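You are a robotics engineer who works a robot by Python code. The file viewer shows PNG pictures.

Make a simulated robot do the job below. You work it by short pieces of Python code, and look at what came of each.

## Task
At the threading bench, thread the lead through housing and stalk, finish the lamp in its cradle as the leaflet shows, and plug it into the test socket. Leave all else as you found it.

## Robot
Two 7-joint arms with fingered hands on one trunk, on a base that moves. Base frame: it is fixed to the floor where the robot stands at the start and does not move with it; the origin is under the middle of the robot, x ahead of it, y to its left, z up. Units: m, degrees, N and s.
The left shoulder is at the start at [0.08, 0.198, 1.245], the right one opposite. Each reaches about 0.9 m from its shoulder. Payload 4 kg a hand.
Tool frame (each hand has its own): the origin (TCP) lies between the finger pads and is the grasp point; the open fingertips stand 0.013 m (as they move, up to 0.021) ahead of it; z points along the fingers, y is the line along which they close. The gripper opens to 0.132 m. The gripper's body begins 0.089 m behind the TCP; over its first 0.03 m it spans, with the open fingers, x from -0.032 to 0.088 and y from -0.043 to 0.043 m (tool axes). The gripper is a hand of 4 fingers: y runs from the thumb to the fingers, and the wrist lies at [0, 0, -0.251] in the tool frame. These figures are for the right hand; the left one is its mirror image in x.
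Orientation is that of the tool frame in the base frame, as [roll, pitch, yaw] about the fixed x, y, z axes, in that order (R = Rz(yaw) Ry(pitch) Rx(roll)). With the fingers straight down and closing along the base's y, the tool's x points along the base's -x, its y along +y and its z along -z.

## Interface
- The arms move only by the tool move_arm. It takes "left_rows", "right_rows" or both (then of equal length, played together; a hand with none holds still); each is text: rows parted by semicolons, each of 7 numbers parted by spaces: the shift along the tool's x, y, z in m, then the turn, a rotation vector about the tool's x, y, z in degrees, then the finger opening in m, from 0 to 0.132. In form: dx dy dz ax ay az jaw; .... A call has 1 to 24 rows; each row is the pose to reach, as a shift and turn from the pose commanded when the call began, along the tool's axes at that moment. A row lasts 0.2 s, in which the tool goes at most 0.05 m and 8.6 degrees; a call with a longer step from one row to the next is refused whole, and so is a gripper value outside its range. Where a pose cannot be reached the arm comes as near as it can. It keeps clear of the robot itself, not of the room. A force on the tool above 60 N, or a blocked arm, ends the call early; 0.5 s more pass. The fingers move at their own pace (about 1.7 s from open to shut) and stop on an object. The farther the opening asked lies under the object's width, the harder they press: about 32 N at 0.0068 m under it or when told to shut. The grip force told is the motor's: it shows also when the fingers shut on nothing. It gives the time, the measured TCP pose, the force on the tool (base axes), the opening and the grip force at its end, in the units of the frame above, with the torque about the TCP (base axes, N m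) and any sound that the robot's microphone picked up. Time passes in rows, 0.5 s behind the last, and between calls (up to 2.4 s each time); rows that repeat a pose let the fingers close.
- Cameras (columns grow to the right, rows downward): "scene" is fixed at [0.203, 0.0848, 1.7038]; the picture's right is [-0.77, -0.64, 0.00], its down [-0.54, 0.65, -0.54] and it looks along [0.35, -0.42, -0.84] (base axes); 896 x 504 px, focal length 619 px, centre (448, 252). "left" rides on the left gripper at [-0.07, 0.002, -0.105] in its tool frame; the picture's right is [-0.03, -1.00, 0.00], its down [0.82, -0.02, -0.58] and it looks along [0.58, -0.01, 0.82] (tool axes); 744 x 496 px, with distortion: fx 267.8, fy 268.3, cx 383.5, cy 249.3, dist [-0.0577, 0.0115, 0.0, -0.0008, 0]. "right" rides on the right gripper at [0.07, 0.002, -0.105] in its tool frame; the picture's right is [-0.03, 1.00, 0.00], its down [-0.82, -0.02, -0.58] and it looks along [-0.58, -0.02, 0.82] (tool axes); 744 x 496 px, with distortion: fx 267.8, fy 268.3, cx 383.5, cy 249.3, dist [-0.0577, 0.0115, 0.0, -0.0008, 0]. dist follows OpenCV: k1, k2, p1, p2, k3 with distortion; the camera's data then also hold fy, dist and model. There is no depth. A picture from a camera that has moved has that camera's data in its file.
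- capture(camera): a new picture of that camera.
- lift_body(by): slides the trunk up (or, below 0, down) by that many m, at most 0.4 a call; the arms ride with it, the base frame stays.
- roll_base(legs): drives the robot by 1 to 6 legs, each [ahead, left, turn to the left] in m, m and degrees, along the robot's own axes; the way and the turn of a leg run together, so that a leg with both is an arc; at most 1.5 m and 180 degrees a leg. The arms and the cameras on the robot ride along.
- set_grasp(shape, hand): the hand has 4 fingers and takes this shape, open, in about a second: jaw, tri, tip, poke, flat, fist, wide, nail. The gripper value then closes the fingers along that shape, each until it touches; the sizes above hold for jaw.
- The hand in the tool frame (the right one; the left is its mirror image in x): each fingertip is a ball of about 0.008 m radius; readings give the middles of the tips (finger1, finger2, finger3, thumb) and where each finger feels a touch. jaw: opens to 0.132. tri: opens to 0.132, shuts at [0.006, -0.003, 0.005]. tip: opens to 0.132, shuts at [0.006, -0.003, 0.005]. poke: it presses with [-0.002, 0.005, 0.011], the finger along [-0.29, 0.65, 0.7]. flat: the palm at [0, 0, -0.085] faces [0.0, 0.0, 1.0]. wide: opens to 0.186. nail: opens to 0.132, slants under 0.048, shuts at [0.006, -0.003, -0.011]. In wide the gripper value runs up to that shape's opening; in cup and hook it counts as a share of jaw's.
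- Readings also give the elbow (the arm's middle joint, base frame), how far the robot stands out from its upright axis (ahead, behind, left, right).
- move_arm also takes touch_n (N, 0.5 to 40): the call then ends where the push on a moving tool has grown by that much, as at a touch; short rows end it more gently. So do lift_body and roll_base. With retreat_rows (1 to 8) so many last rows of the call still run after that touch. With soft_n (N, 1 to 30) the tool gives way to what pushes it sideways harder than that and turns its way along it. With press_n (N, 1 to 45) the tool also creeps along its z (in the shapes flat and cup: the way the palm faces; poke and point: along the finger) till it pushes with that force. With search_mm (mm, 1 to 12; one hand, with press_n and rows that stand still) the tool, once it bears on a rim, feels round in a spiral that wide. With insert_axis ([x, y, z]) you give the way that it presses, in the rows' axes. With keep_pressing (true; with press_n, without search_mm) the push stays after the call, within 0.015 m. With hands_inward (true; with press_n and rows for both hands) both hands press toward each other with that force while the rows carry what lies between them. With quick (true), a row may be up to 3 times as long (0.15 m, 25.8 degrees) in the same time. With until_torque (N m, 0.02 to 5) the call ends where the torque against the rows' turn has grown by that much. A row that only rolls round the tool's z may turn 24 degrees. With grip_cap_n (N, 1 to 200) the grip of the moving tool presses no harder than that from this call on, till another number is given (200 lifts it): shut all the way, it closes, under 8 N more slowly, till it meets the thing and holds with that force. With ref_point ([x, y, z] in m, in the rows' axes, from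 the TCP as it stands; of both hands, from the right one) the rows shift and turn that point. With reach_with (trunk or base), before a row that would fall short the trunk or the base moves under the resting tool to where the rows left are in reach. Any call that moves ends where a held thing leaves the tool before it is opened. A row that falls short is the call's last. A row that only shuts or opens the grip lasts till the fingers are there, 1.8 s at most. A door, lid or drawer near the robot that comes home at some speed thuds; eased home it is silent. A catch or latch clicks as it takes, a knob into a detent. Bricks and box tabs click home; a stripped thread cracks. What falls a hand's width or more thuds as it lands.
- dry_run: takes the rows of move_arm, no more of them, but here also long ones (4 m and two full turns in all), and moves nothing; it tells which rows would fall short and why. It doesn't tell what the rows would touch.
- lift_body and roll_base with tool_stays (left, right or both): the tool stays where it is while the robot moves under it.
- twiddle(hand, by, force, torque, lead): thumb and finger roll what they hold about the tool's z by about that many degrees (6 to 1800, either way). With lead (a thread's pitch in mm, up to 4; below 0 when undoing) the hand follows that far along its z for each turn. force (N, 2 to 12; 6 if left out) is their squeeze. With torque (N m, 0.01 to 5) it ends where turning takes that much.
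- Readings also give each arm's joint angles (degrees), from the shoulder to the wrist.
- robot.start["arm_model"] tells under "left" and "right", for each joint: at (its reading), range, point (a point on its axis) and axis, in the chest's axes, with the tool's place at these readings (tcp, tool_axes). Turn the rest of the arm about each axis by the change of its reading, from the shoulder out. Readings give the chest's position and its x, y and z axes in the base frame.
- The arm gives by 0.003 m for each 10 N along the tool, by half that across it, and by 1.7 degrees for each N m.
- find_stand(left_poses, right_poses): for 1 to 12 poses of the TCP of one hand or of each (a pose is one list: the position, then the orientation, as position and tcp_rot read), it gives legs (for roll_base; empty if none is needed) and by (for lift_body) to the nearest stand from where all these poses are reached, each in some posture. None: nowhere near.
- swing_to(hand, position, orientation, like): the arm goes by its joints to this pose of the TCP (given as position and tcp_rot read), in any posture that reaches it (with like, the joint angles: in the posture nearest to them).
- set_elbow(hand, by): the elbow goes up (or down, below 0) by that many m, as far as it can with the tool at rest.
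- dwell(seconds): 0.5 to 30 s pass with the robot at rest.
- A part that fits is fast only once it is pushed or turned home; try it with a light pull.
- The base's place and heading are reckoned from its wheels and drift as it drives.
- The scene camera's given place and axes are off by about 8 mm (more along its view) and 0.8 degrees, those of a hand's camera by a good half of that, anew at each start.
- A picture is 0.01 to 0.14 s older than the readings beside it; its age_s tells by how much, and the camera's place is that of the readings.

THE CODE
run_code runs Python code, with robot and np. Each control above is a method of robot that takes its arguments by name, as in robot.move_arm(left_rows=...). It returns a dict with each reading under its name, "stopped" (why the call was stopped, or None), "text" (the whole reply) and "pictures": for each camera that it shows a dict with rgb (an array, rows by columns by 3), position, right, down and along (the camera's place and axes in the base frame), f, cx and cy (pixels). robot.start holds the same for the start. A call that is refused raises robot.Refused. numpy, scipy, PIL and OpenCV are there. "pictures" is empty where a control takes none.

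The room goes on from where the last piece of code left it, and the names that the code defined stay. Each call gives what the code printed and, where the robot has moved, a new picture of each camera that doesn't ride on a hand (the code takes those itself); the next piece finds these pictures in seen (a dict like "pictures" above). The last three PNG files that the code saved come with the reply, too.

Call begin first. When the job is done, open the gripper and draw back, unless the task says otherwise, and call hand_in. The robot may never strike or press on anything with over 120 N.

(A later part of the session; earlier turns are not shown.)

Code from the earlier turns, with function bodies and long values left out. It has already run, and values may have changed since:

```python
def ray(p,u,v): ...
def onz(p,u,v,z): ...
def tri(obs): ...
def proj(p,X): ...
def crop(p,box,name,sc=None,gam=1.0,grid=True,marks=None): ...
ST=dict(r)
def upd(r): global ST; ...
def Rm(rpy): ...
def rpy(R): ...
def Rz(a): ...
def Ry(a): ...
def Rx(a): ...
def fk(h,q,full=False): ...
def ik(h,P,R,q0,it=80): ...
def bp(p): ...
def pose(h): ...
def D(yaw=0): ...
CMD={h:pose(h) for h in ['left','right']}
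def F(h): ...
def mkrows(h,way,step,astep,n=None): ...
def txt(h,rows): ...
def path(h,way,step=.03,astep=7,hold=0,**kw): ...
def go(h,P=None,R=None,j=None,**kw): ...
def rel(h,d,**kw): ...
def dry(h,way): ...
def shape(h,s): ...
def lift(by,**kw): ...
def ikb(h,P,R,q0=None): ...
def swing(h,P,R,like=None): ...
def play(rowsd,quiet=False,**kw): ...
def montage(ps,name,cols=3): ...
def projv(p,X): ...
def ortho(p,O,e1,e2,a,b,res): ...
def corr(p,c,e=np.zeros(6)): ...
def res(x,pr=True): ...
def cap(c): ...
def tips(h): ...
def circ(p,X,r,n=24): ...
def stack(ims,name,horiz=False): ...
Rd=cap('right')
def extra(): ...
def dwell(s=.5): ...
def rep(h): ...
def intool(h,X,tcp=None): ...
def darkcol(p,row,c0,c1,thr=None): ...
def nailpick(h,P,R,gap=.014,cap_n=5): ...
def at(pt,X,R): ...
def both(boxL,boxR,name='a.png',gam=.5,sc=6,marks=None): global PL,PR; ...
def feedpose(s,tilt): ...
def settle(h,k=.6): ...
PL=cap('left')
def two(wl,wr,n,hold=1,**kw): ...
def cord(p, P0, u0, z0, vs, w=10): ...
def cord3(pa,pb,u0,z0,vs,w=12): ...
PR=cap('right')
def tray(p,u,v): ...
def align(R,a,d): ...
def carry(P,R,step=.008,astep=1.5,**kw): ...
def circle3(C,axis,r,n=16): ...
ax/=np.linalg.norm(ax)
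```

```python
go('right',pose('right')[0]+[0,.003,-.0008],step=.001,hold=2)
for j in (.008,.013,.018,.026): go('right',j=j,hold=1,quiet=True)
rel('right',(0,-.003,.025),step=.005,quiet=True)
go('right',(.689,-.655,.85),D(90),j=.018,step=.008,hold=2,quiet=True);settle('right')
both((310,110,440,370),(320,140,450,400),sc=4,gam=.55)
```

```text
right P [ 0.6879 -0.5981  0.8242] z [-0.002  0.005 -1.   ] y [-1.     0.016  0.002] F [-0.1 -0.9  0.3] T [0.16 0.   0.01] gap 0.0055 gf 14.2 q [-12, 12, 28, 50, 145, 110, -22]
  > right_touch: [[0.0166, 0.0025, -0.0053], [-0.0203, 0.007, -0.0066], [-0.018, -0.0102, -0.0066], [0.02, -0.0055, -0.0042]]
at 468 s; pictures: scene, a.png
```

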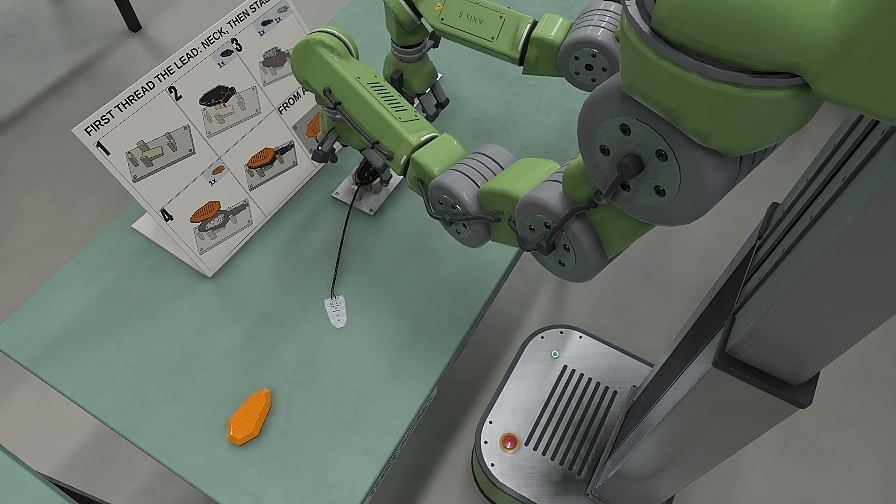

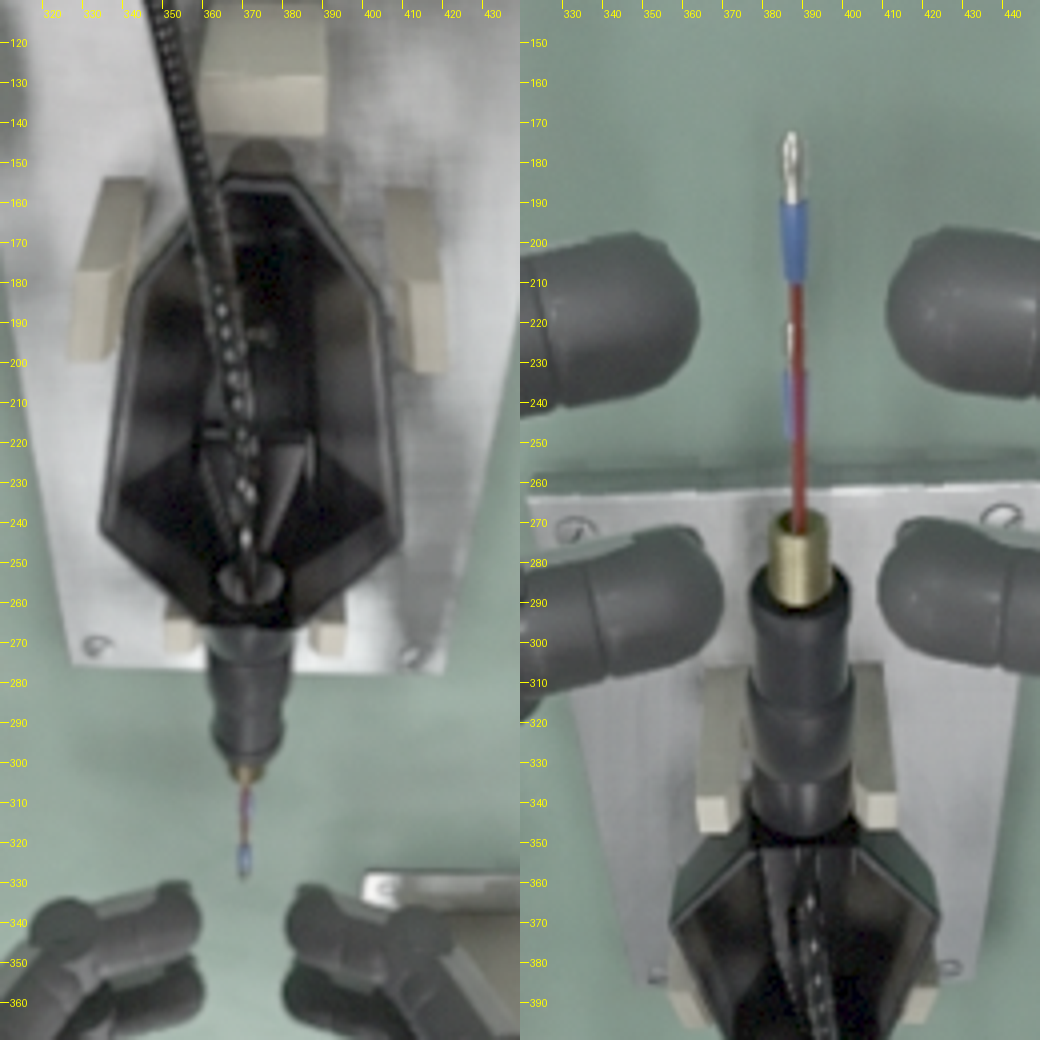

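```python
X1,e=tri([(PL,370.3,329),(PR,387.3,172.3)]);X2,e2_=tri([(PL,370.5,320),(PR,388,210.3)]);X3,e3=tri([(PL,371,303),(PR,389,269.5)]);print(X1,e,X2,e2_,X3,e3)
G_=X2+(X3-X2)*.1
Pg=at((-.018,0,-.008),G_,D(90))+CMD['right'][0]-PR['tcp'][0];print(Pg)
go('right',Pg+[0,0,.015],D(90),j=.016,step=.006,quiet=True)
go('right',Pg,D(90),step=.004,hold=2,quiet=True)
go('right',j=0,hold=3,grip_cap_n=12);print(ST['right_fingertips'])
both((310,210,440,370),(320,200,450,400),sc=4,gam=.55)
```

```text
[ 0.6877 -0.6799  0.8239] [0.0002, 0.0002] [ 0.688  -0.6598  0.8246] [0.0002, 0.0002] [ 0.6887 -0.6228  0.8285] [0.0003, 0.0003]
[ 0.6889 -0.6739  0.8175]
right P [ 0.6906 -0.674   0.8155] z [ 0.003  0.002 -1.   ] y [-1.     0.002 -0.003] F [-0.6  0.2  0.5] T [ 0.04  0.   -0.02] gap 0.0 gf 4.7 q [-3, 10, 29, 51, 145, 109, -32]
  > right_touch: [-, [-0.0177, 0.001, -0.0058], [-0.0168, -0.001, -0.0061], -]
[[0.0179, 0.0051, -0.0121], [-0.0181, 0.0063, -0.0106], [-0.017, -0.0061, -0.0114], [0.0192, -0.0071, -0.0115]]
at 472 s; pictures: scene, a.png
```

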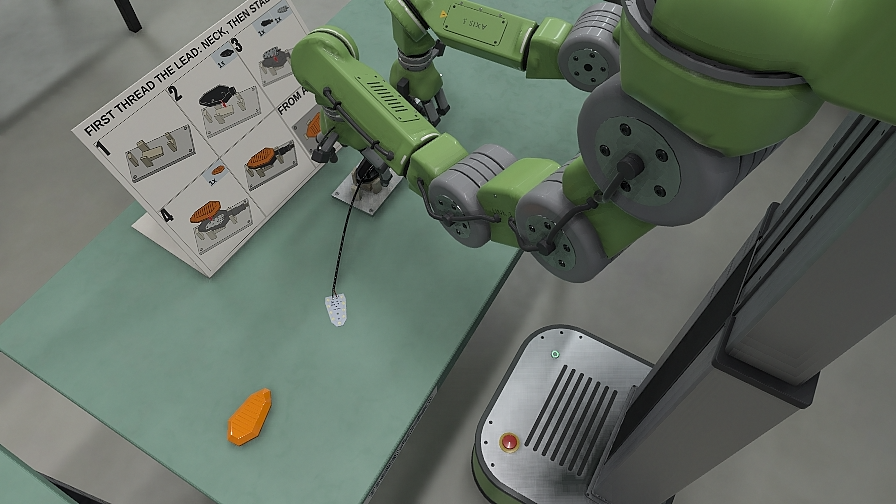

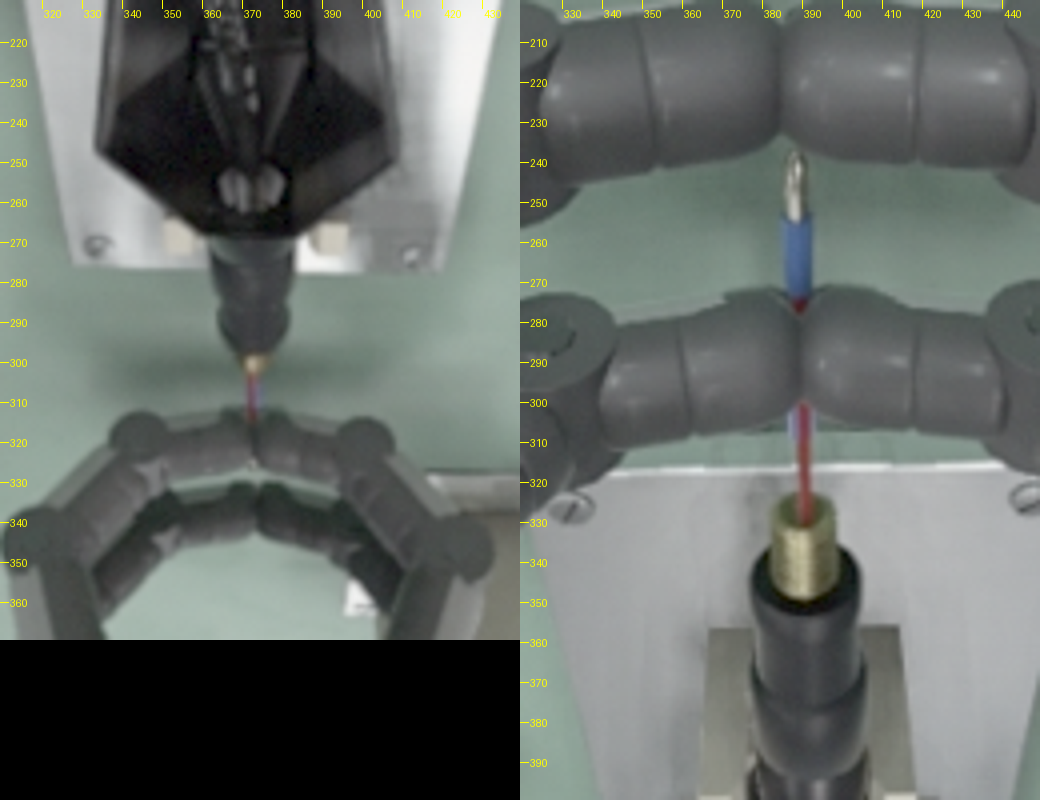

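```python
settle('right')
rel('right',(-.001,0,.0065),step=.002,hold=1,quiet=True)
both((310,110,440,370),(320,200,450,460),'a.png',sc=3,gam=.55)
rel('right',(-.002,-.03,0.001),step=.003,hold=2)
both((310,110,440,370),(320,200,450,460),'b.png',sc=3,gam=.55)
print([onz(Rd,*uv,.8477) for uv in [(323,115),(433.5,111),(427,224),(338,226)]])
```

```text
right P [ 0.6858 -0.7033  0.8243] z [ 0.003  0.002 -1.   ] y [-1.     0.002 -0.003] F [ 0.4 -0.6 -0.9] T [ 0.02 -0.02  0.02] gap 0.0 gf 4.7 q [0, 8, 32, 52, 144, 111, -36]
  > right_touch: [-, [-0.0193, 0.0014, -0.006], [-0.02, -0.0009, -0.0059], -]
[array([ 0.793 , -0.806 ,  0.8477]), array([ 0.7342, -0.8061,  0.8477]), array([ 0.7336, -0.7371,  0.8477]), array([ 0.7935, -0.7375,  0.8477])]
at 477 s; pictures: scene, a.png, b.png
```

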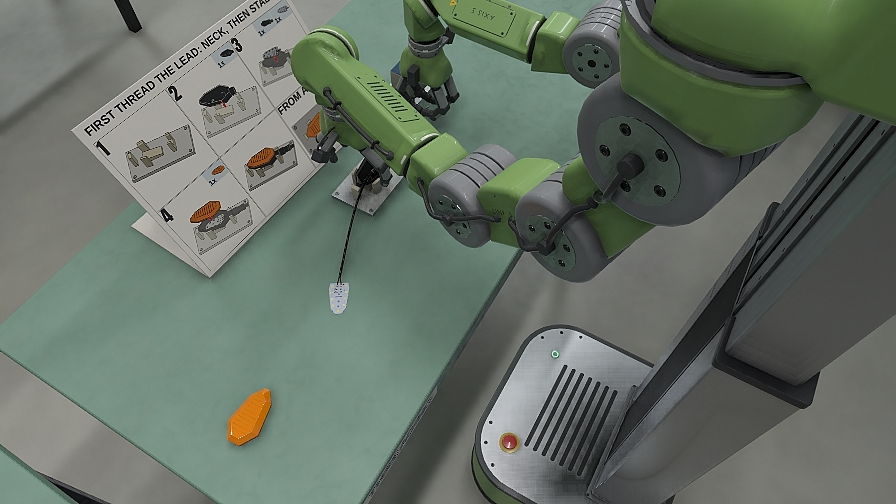

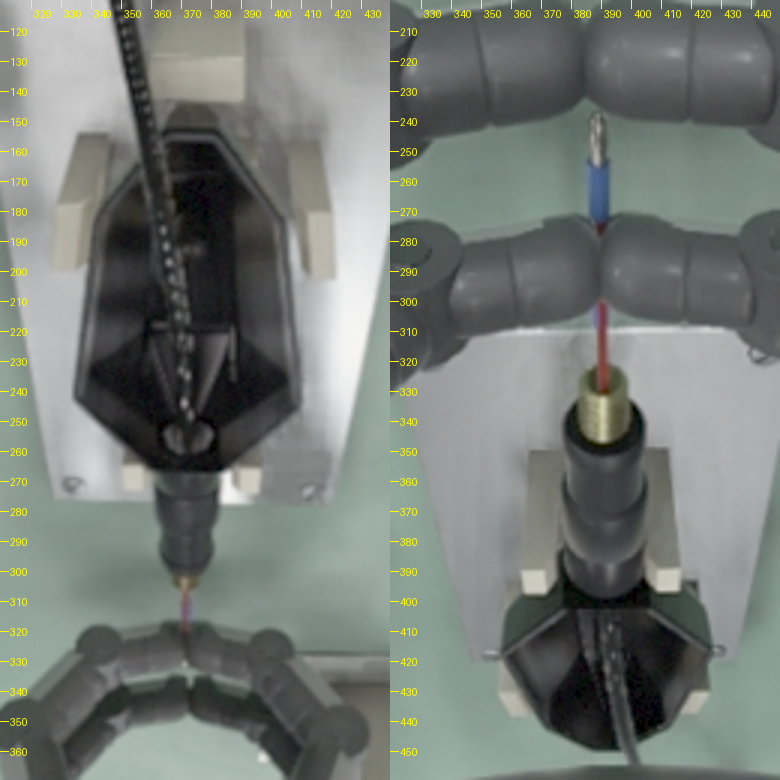

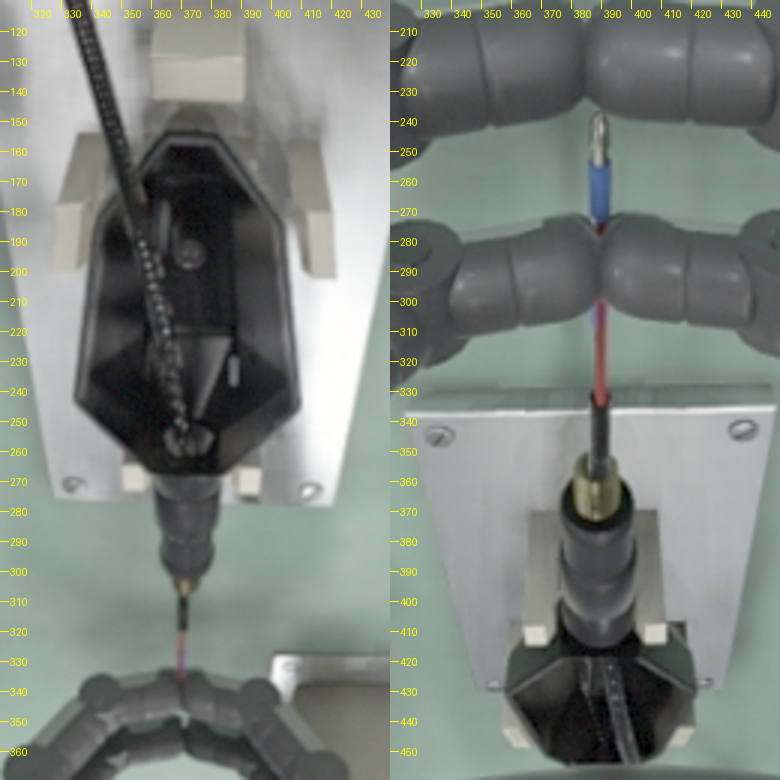

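```python
settle('right');P,R=CMD['right'];Gp=P+R@[-.018,0,-.004]
Rr=Ry(-20)@R;go('right',at((-.018,0,-.004),Gp,Rr),Rr,astep=3,hold=1)
S=cap('scene');Xb=onz(S,339,297,.802)-[.014,-.010,0];print(Xb)
go('left',(.66,-.40,.89),D(90),quiet=True)
go('left',(Xb[0]+.01,Xb[1]-.03,.86),D(75),hold=2,quiet=True);settle('left')
PL=cap('left');crop(PL,(230,20,520,420),'a.png',sc=3,gam=.8)
```

```text
right P [ 0.6863 -0.7033  0.8242] z [ 0.345  0.    -0.938] y [-0.938 -0.    -0.345] F [ 0.2 -0.1 -0.8] T [-0.05 -0.01 -0.03] gap 0.0 gf 4.8 q [1, -9, 31, 72, 154, 88, -27]
  > right_touch: [-, [-0.0195, 0.0007, -0.0063], [-0.02, -0.0012, -0.0058], -]
[ 0.6025 -0.2808  0.802 ]
at 483 s; pictures: scene, a.png
```

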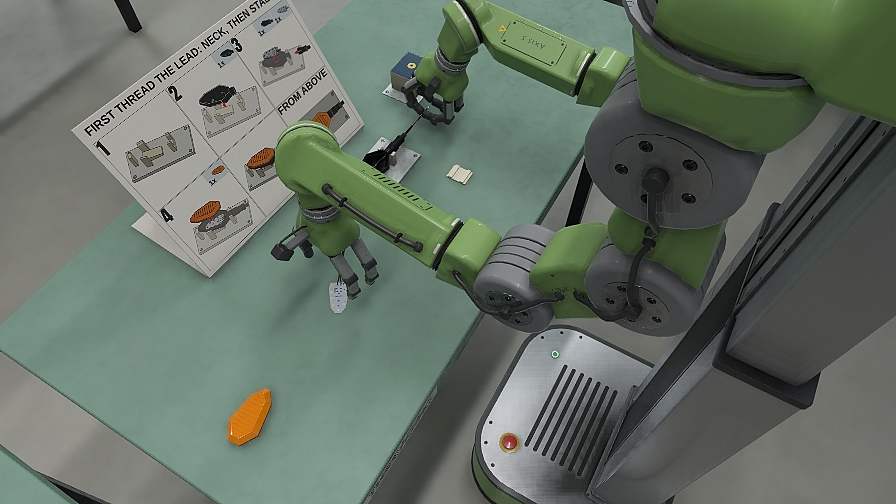

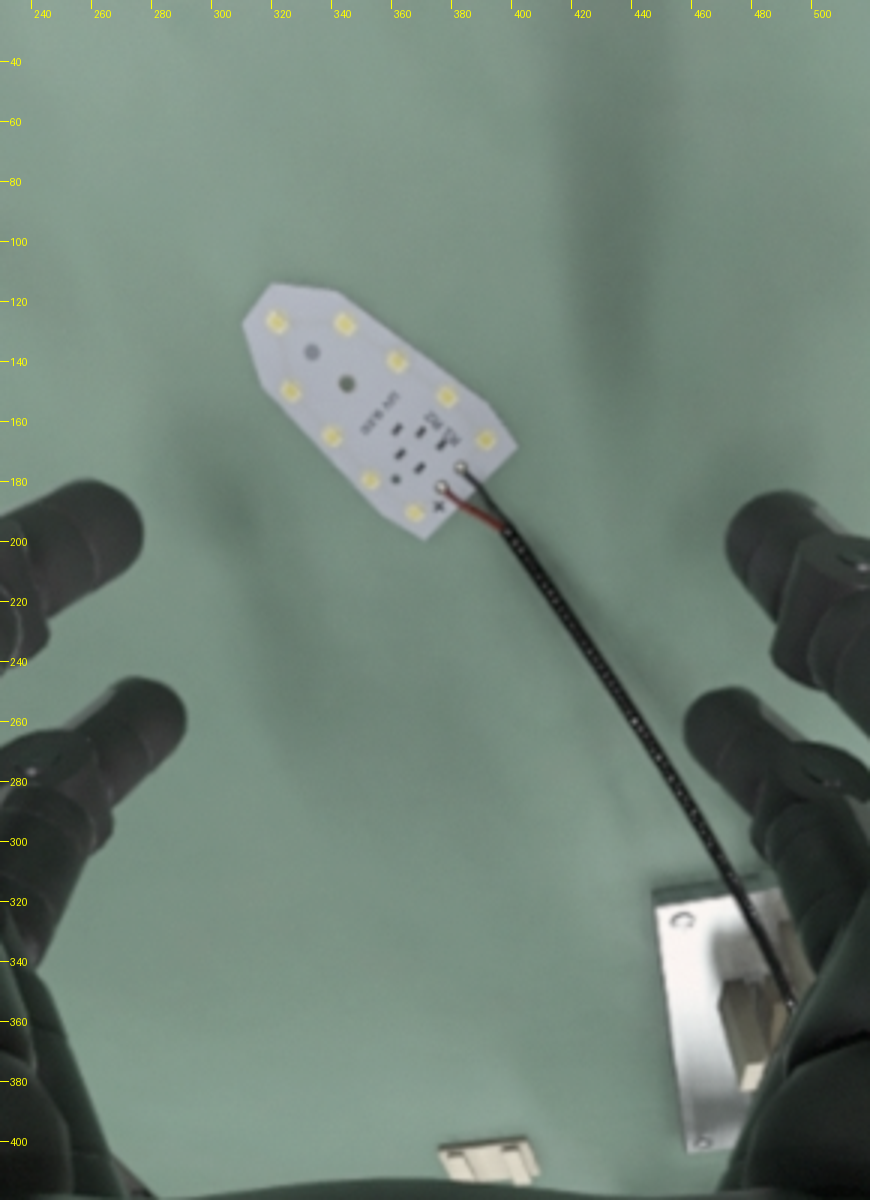

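```python
bt=onz(PL,315.3,120.7,.8016);br=onz(PL,386.8,184.3,.8016);db=(bt-br)/np.linalg.norm(bt-br);yawb=np.degrees(np.arctan2(db[1],db[0]));cb=bt-db*.0305;print(bt,br,np.linalg.norm(bt-br),yawb,cb)
go('left',(cb[0],cb[1],.85),D(yawb),quiet=True)
shape('left','nail');go('left',j=.044,quiet=True)
go('left',(cb[0],cb[1],.825),D(yawb),step=.01,hold=1,quiet=True);settle('left')
go('left',(cb[0],cb[1],.806),D(yawb),step=.005,hold=1,quiet=True);settle('left');rep('left');print(ST['left_fingertips'])
PL=cap('left');crop(PL,(270,120,480,340),'a.png',sc=4,gam=.8,marks=[bt,br])
```

```text
[ 0.589  -0.2615  0.8016] [ 0.6207 -0.3092  0.8016] 0.057198513782552876 123.56584432596304 [ 0.6059 -0.287   0.8016]
left P [ 0.6071 -0.2856  0.8071] z [-0.001  0.001 -1.   ] y [-0.833 -0.553  0.   ] F [ 0.4  0.1 -0.3] T [0. 0. 0.] gap 0.0428 gf 0.1 q [3, -5, 26, 74, 141, 116, -8]
[[-0.0177, 0.0299, -0.0095], [0.0183, 0.0303, -0.0119], [0.0178, -0.0308, -0.0109], [-0.0196, -0.0304, -0.0112]]
at 492 s; pictures: scene, a.png
```

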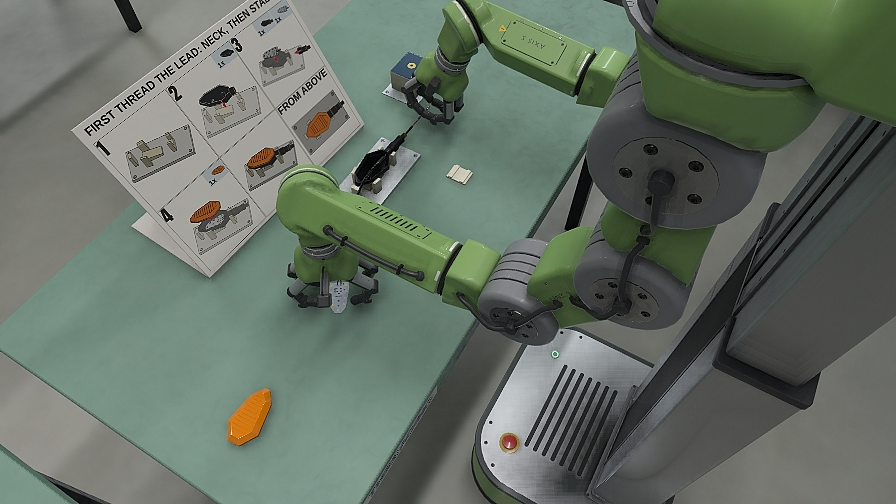

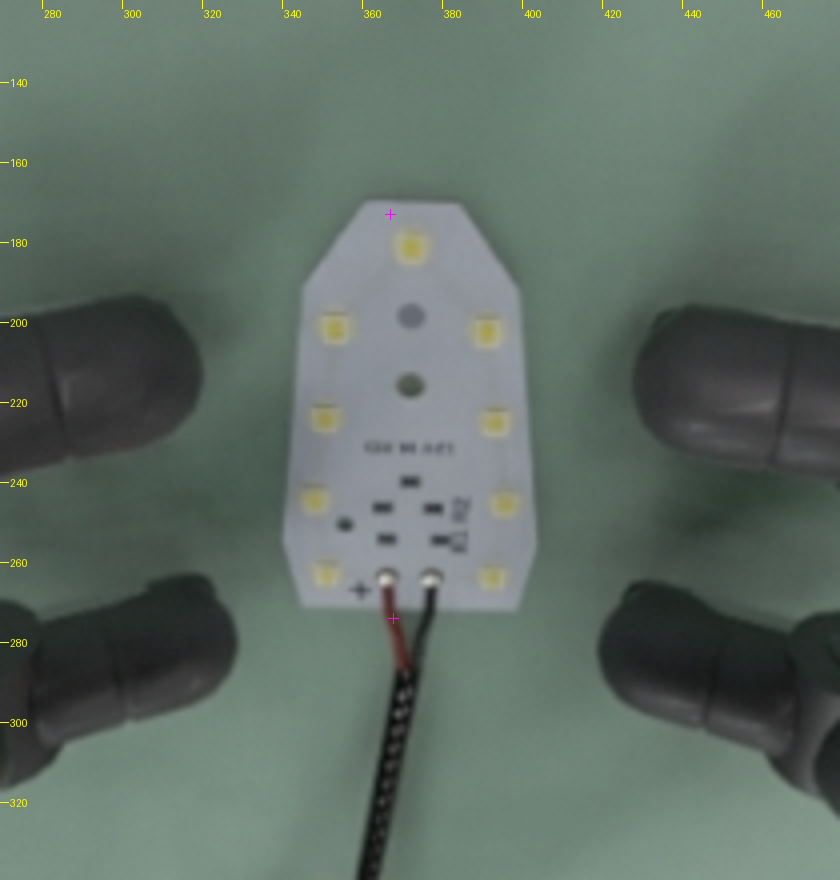

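```python
print(intool('left',onz(PL,372.5,169.7,.8016),PL['tcp']),intool('left',onz(PL,372,271.5,.8016),PL['tcp']))
go('left',CMD['left'][0]+CMD['left'][1]@[-.001,.0005,.003],hold=1,quiet=True)
go('left',j=.044,hold=7,press_n=3)
go('left',j=0.0,hold=4,press_n=3,grip_cap_n=6);print(ST['left_fingertips'])
im0=crop(cap('left'),(290,140,460,340),None,sc=4,gam=.8)
rel('left',(0,0,.012),step=.004,hold=2);print(ST['left_fingertips'])
PL=cap('left');stack([im0,crop(PL,(290,140,460,340),None,sc=4,gam=.8)],'a.png',True)
```

```text
[-0.0316 -0.0006  0.0056] [ 0.0252 -0.0004  0.0055]
left P [ 0.6066 -0.2867  0.7973] z [-0.002  0.    -1.   ] y [-0.832 -0.555  0.002] F [ 0.4 -1.2  3.9] T [-0.05  0.01  0.04] gap 0.0431 gf 0.0 q [3, -4, 25, 73, 142, 114, -7]
  > left_touch: [[-0.0176, 0.0264, -0.0024], [0.0192, 0.0256, -0.0024], [0.0185, -0.0251, -0.0027], -]
  > right_touch: [-, [-0.0179, 0.0001, -0.005], [-0.0203, -0.0007, -0.0054], -]
left P [ 0.6064 -0.2867  0.7968] z [-0.001  0.001 -1.   ] y [-0.832 -0.555  0.   ] F [0.6 0.8 3.1] T [-0.04  0.04 -0.01] gap 0.024 gf 6.1 q [3, -4, 25, 73, 142, 114, -7]
  > left_touch: [[-0.0142, 0.0118, -0.0039], [0.0149, 0.0159, -0.0052], [0.0162, -0.0172, -0.0045], [-0.0136, -0.0142, -0.0038]]
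  > right_touch: [-, [-0.0177, 0.0005, -0.0042], [-0.0199, 0.0001, -0.0047], -]
[[-0.0183, 0.0172, -0.0117], [0.0179, 0.021, -0.011], [0.0178, -0.0221, -0.0113], [-0.0192, -0.0196, -0.0112]]
left P [ 0.6057 -0.2861  0.8073] z [-0.001  0.001 -1.   ] y [-0.833 -0.553  0.   ] F [-0.4  0.5 -0.2] T [0.01 0.01 0.  ] gap 0.024 gf 6.1 q [3, -5, 26, 74, 141, 117, -8]
  > left_touch: [[-0.0137, 0.0122, -0.0036], [0.014, 0.0155, -0.0039], [0.0162, -0.0167, -0.0041], [-0.0139, -0.0145, -0.0036]]
  > right_touch: [-, [-0.0179, 0.0008, -0.0053], [-0.0191, 0.0001, -0.0059], -]
[[-0.0183, 0.0172, -0.0117], [0.0179, 0.021, -0.011], [0.0178, -0.0221, -0.0113], [-0.0192, -0.0196, -0.0112]]
at 497 s; pictures: scene, a.png
```

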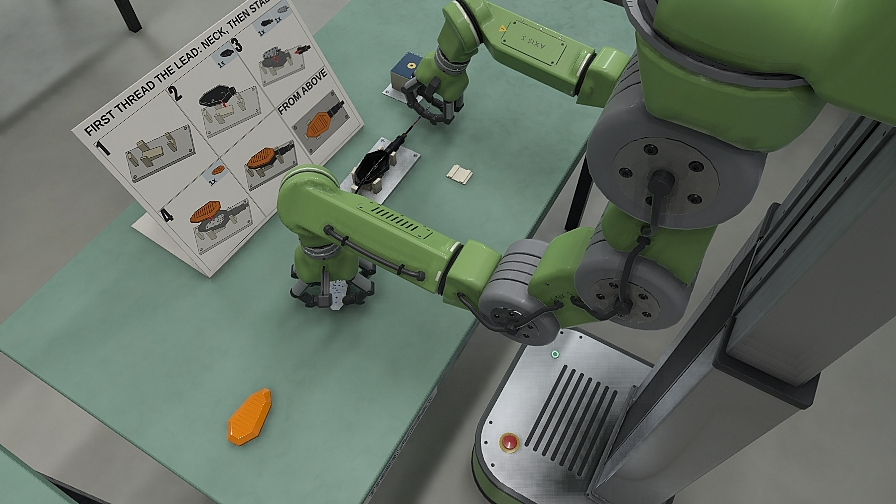

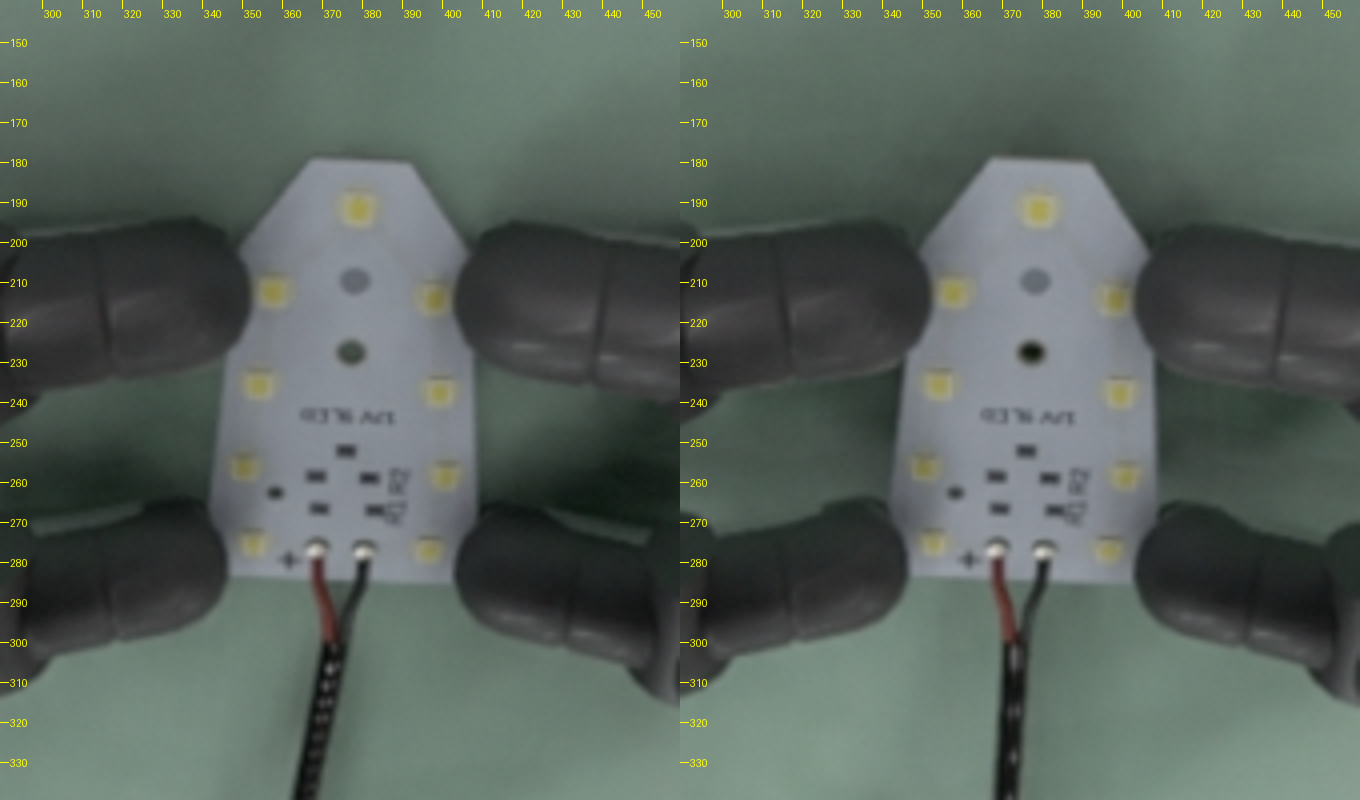

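```python
settle('left')
JT=intool('left',onz(PL,373,300,PL['tcp'][0][2]+.006),PL['tcp']);print(JT)
I_=np.array([.690,-.556,.830]);J0=CMD['left'][0]+CMD['left'][1]@JT;L0=np.linalg.norm(J0-I_);print(J0,L0)
way=[]
a0=np.arctan2(J0[0]-I_[0],J0[1]-I_[1])
for t in (.25,.5,.75,1):
    z=J0[2]+(.858-J0[2])*min(1,t*1.5);a=a0*(1-t);rr=np.sqrt(L0**2-(z-I_[2])**2)
    R=D(yawb+(88.5-yawb)*t);way.append((at(JT,(I_[0]+rr*np.sin(a),I_[1]+rr*np.cos(a),z),R),R,None))
path('left',way,step=.006,astep=3,hold=2)
both((290,160,460,420),(300,260,470,470),sc=3,gam=.6)
```

```text
[ 0.0368 -0.0008 -0.0061]
[ 0.627  -0.3166  0.8139] 0.24808128677223196
left P [ 0.6902 -0.2709  0.8511] z [ 0.005  0.002 -1.   ] y [-1.     0.028 -0.005] F [-0.4  1.1  0.7] T [-0.04  0.03  0.03] gap 0.024 gf 6.3 q [4, 10, 28, 58, 140, 118, -46]
  > left_touch: [[-0.0139, 0.0116, -0.0046], [0.0154, 0.0162, -0.0046], [0.0162, -0.0165, -0.0041], [-0.0145, -0.0148, -0.0042]]
  > right_touch: [-, [-0.0178, 0.0008, -0.0048], [-0.0207, -0.0006, -0.0054], -]
at 502 s; pictures: scene, a.png
```

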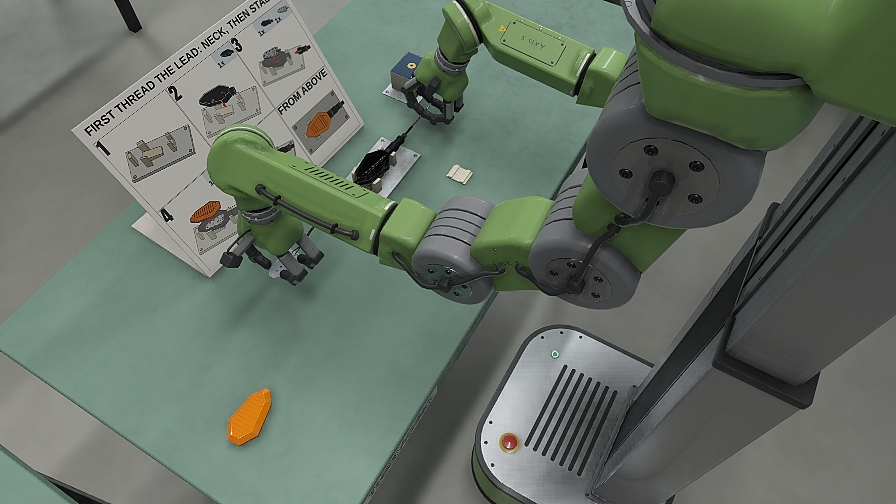

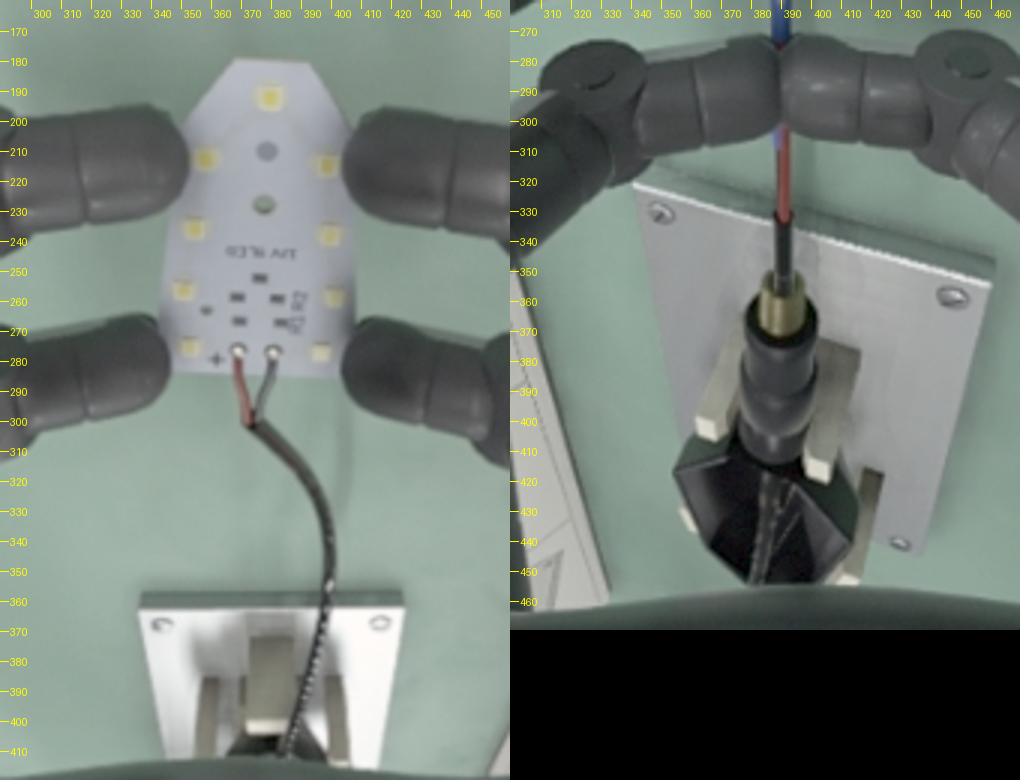

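```python
rel('right',(-.001,-.006,0),step=.003,hold=1,quiet=True)
im0=crop(cap('left'),(290,260,460,420),None,sc=3,gam=.6)
two([(CMD['left'][0]+[0,-.10,-.004],None,None)],[(CMD['right'][0]+[-.006,-.10,0],None,None)],[20],hold=2)
both((290,160,460,420),(280,260,500,470),'b.png',sc=3,gam=.6);im0.save('a.png')
```

```text
left P [ 0.6891 -0.3739  0.8474] z [ 0.005  0.002 -1.   ] y [-1.     0.028 -0.005] F [-0.  -0.7  0.7] T [-0.01 -0.01  0.01] gap 0.0235 gf 6.0 q [-8, 12, 26, 58, 140, 118, -33]
right P [ 0.6809 -0.809   0.8246] z [ 0.345  0.001 -0.938] y [-0.938 -0.002 -0.345] F [ 0.   0.  -0.4] T [ 0.01 -0.02  0.01] gap 0.0 gf 5.2 q [16, -7, 31, 70, 160, 89, -43]
  > left_touch: [[-0.0142, 0.0117, -0.0041], [0.0145, 0.0155, -0.0043], [0.0155, -0.0161, -0.0042], [-0.0138, -0.0148, -0.0032]]
  > right_touch: [-, [-0.0183, 0.0009, -0.0039], [-0.019, 0.0002, -0.0057], -]
at 507 s; pictures: scene, b.png, a.png
```

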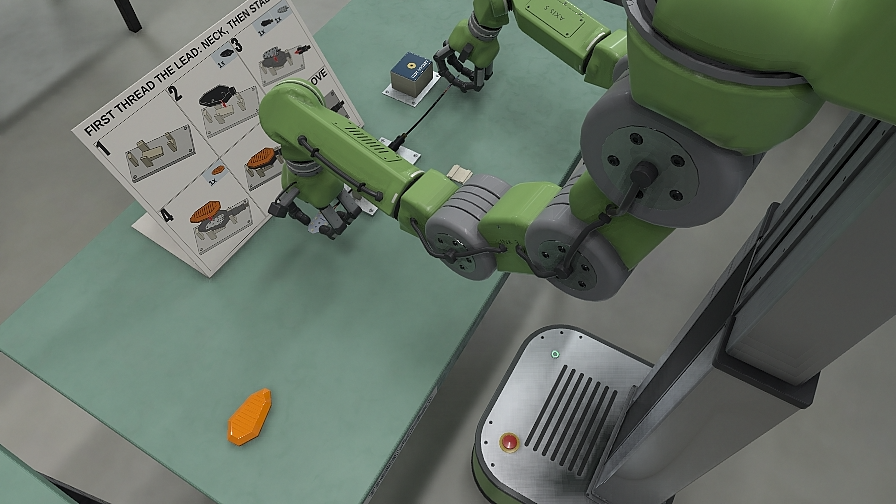

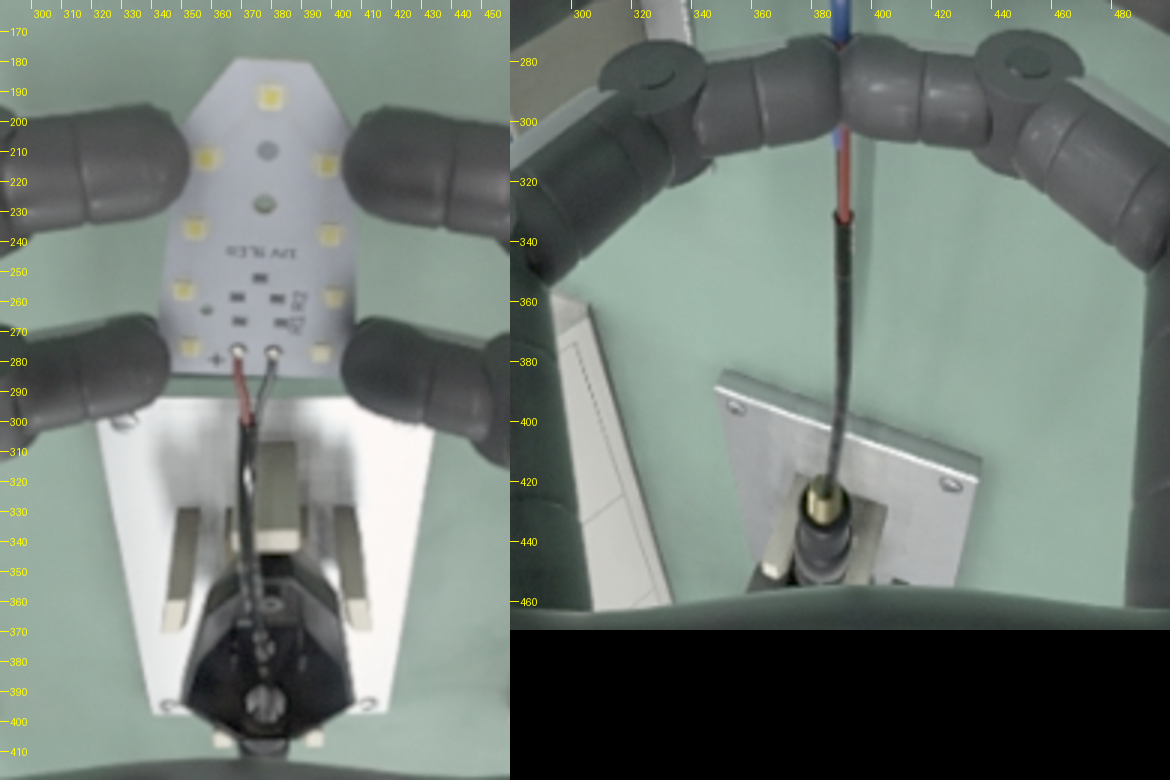

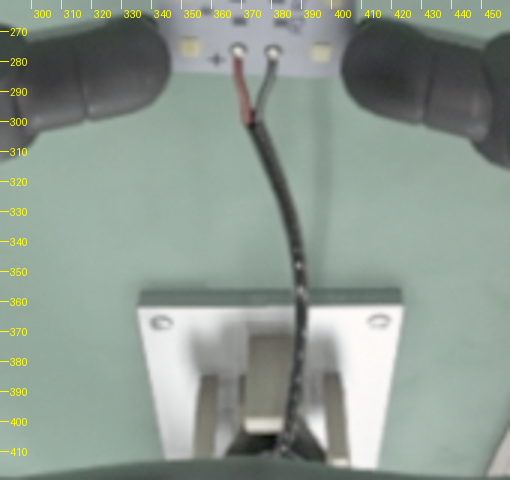

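```python
settle('left')
P=CMD['left'][0]
two([((.6895,P[1]-.08,.8435),None,None)],[(CMD['right'][0]+[-.004,-.0815,0],None,None)],[18],hold=2);dwell()
PL=cap('left');crop(PL,(290,160,460,400),'a.png',sc=4,gam=.55)
```

```text
left P [ 0.6898 -0.4527  0.8446] z [ 0.005  0.003 -1.   ] y [-1.     0.028 -0.005] F [ 0.2 -0.5 -0.7] T [ 0.05  0.02 -0.01] gap 0.0234 gf 6.1 q [-18, 17, 22, 55, 142, 114, -22]
right P [ 0.6775 -0.8914  0.824 ] z [ 0.345  0.001 -0.938] y [-0.938 -0.002 -0.345] F [0.6 0.4 0. ] T [-0.01  0.01  0.  ] gap 0.0 gf 5.6 q [27, -1, 30, 64, 163, 89, -55]
  > left_touch: [[-0.0143, 0.012, -0.0039], [0.0149, 0.0161, -0.0037], [0.0161, -0.0172, -0.0037], [-0.0133, -0.015, -0.0039]]
  > right_touch: [-, [-0.0174, 0.0013, -0.0055], [-0.0201, 0.0002, -0.0047], -]
at 512 s; pictures: scene, a.png
```

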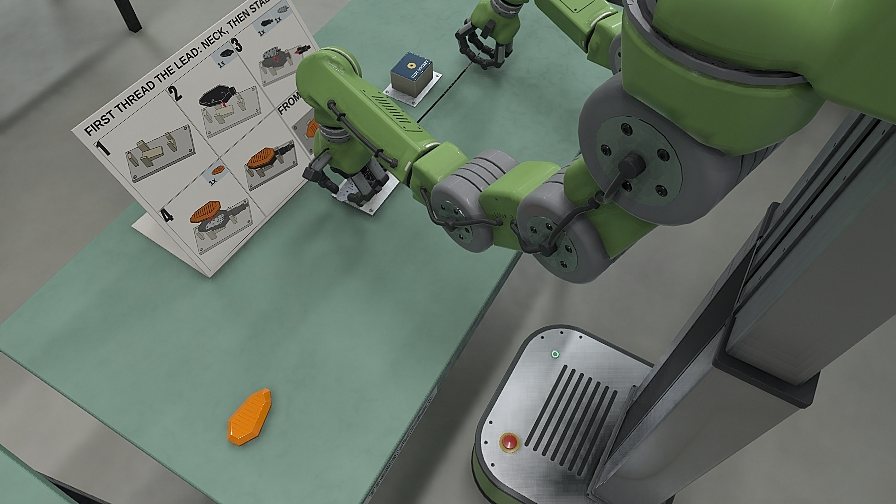

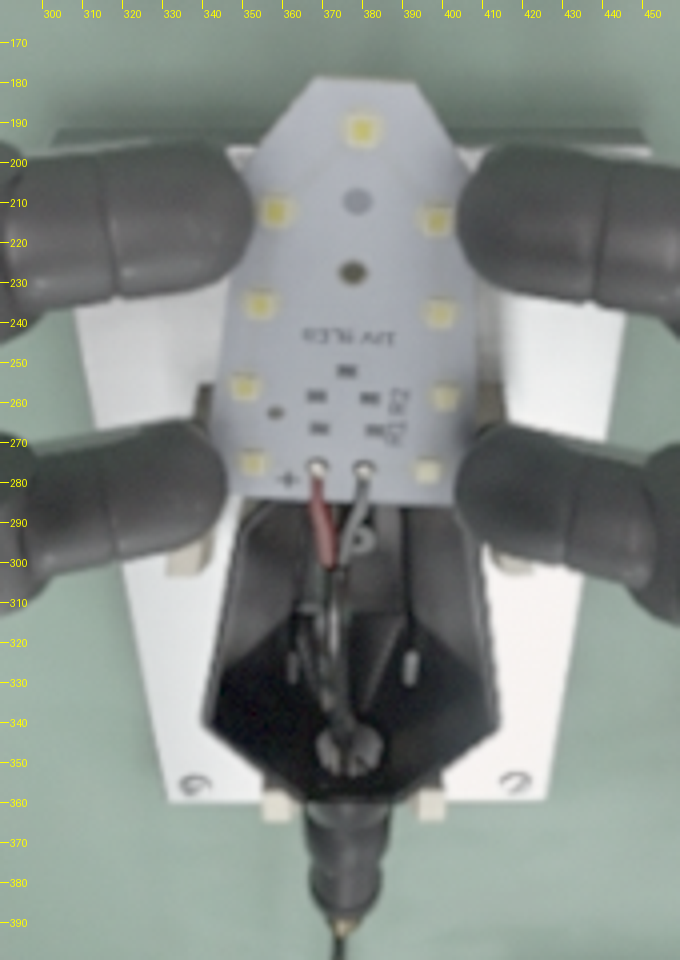

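```python
print(onz(PL,376.5,346,.830),onz(PL,340,341,.841),onz(PL,414.5,342,.841),onz(PL,378,294.5,.8285),onz(PL,372.5,301,PL['tcp'][0][2]+.006))
dP=CMD['left'][0]-PL['tcp'][0]
Rt=Rx(11)@D(88.5);J1=PL['tcp'][0]+PL['tcp'][1]@JT
Pf=at(JT,(.6912,J1[1]-.038,.8425),Rt);print(Pf,Pf+Rt@[.018,0,-.003])
Lnow=np.linalg.norm(J1-[.691,-.561,.83]);Lnew=np.linalg.norm(np.array([.6912,J1[1]-.038,.8425])-[.691,-.561,.83]);print(Lnow,Lnew)
two([(Pf+dP,Rt,None)],[(CMD['right'][0]+[0,-(Lnow-Lnew),0],None,None)],[14],hold=2);dwell()
PL=cap('left');crop(PL,(290,140,460,380),'a.png',sc=4,gam=.55)
```

```text
[ 0.6897 -0.5566  0.83  ] [ 0.6656 -0.5351  0.841 ] [ 0.716  -0.5373  0.841 ] [ 0.6916 -0.5044  0.8285] [ 0.6891 -0.4876  0.8506]
[ 0.6914 -0.4901  0.8436] [ 0.6909 -0.5083  0.8431]
0.0744728189485374 0.035821023589311336
left P [ 0.6909 -0.4904  0.8423] z [-0.005  0.184 -0.983] y [-1.     0.026  0.01 ] F [ 0.2  0.5 -1. ] T [-0.04  0.02  0.  ] gap 0.0238 gf 6.0 q [-26, 26, 20, 42, 133, 114, -13]
right P [ 0.6784 -0.93    0.8247] z [ 0.345  0.001 -0.938] y [-0.938 -0.002 -0.345] F [-0.7  0.8 -0.5] T [-0.01  0.02  0.02] gap 0.0 gf 5.1 q [32, 4, 26, 63, 164, 90, -60]
  > left_touch: [[-0.0144, 0.0112, -0.0047], [0.0154, 0.0158, -0.0043], [0.0156, -0.0173, -0.0043], [-0.0134, -0.0156, -0.0039]]
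  > right_touch: [-, [-0.0181, 0.0011, -0.0045], [-0.0187, -0.0011, -0.0043], -]
at 516 s; pictures: scene, a.png
```

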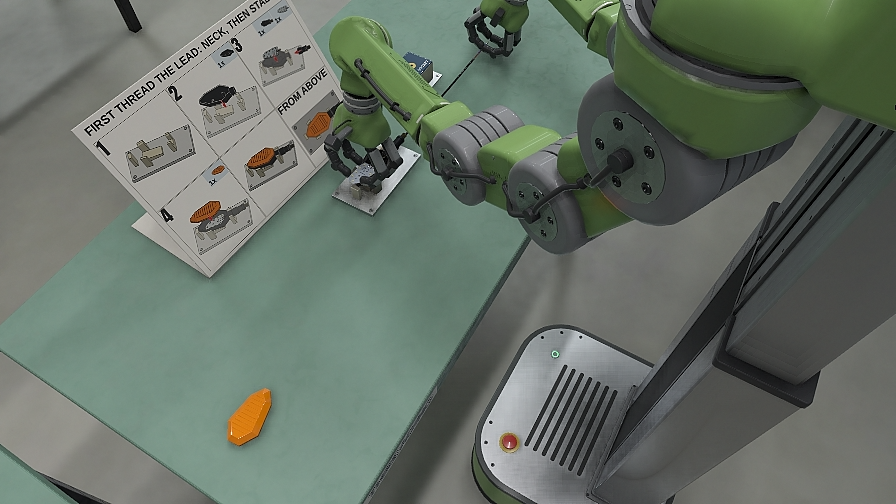

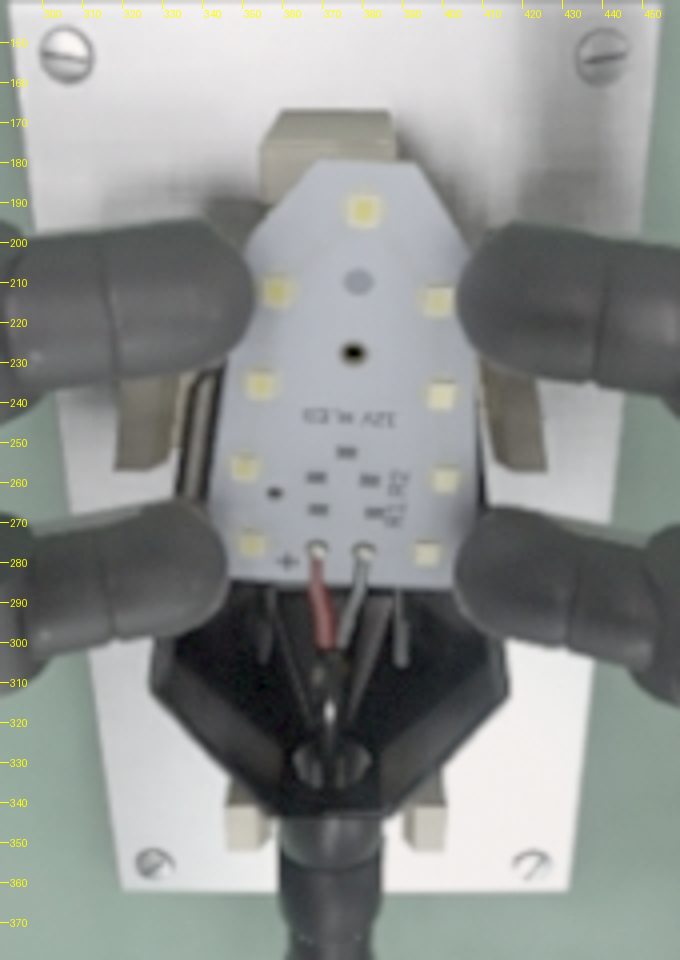

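```python
J1=CMD['left'][0]+CMD['left'][1]@JT
Rt=Rz(3)@Rx(16)@D(88.5)
two([(at(JT,J1+[-.0005,-.006,-.0025],Rt),Rt,None)],[(CMD['right'][0]+[0,-.0068,0],None,None)],[6],hold=2);dwell()
im0=crop(cap('left'),(290,140,460,380),None,sc=3,gam=.55)
for j in (.029,.034,.040,.046): go('left',j=j,hold=1,quiet=True)
dwell();im1=crop(cap('left'),(290,140,460,380),None,sc=3,gam=.55)
stack([im0,im1],'a.png',True);rep('left');extra()
```

```text
left P [ 0.6886 -0.4962  0.8444] z [-0.017  0.272 -0.962] y [-1.    -0.026  0.01 ] F [1.3 0.2 2.6] T [-0.07 -0.06  0.03] gap 0.0238 gf 5.8 q [-29, 32, 17, 37, 128, 116, -8]
right P [ 0.6766 -0.9374  0.8254] z [ 0.345 -0.001 -0.938] y [-0.938 -0.002 -0.345] F [-0.5  1.5  0.4] T [-0.03 -0.01 -0.01] gap 0.0 gf 5.2 q [33, 5, 26, 63, 164, 91, -61]
  > left_touch: [[-0.0149, 0.0105, -0.0035], [0.0148, 0.0164, -0.0042], [0.0177, -0.0181, -0.0038], [-0.0142, -0.0142, -0.0022]]
  > right_touch: [-, [-0.0181, 0.0008, -0.005], [-0.0197, -0.0011, -0.0051], -]
left P [ 0.69   -0.4976  0.8434] z [-0.018  0.272 -0.962] y [-1.    -0.024  0.012] F [ 0.6 -0.4 -0.3] T [ 0.    0.01 -0.01] gap 0.0476 gf 0.0 q [-29, 32, 17, 37, 128, 115, -8]
  > right_touch: [-, [-0.0183, 0.0011, -0.0053], [-0.0184, -0.002, -0.0053], -]
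at 523 s; pictures: scene, a.png
```

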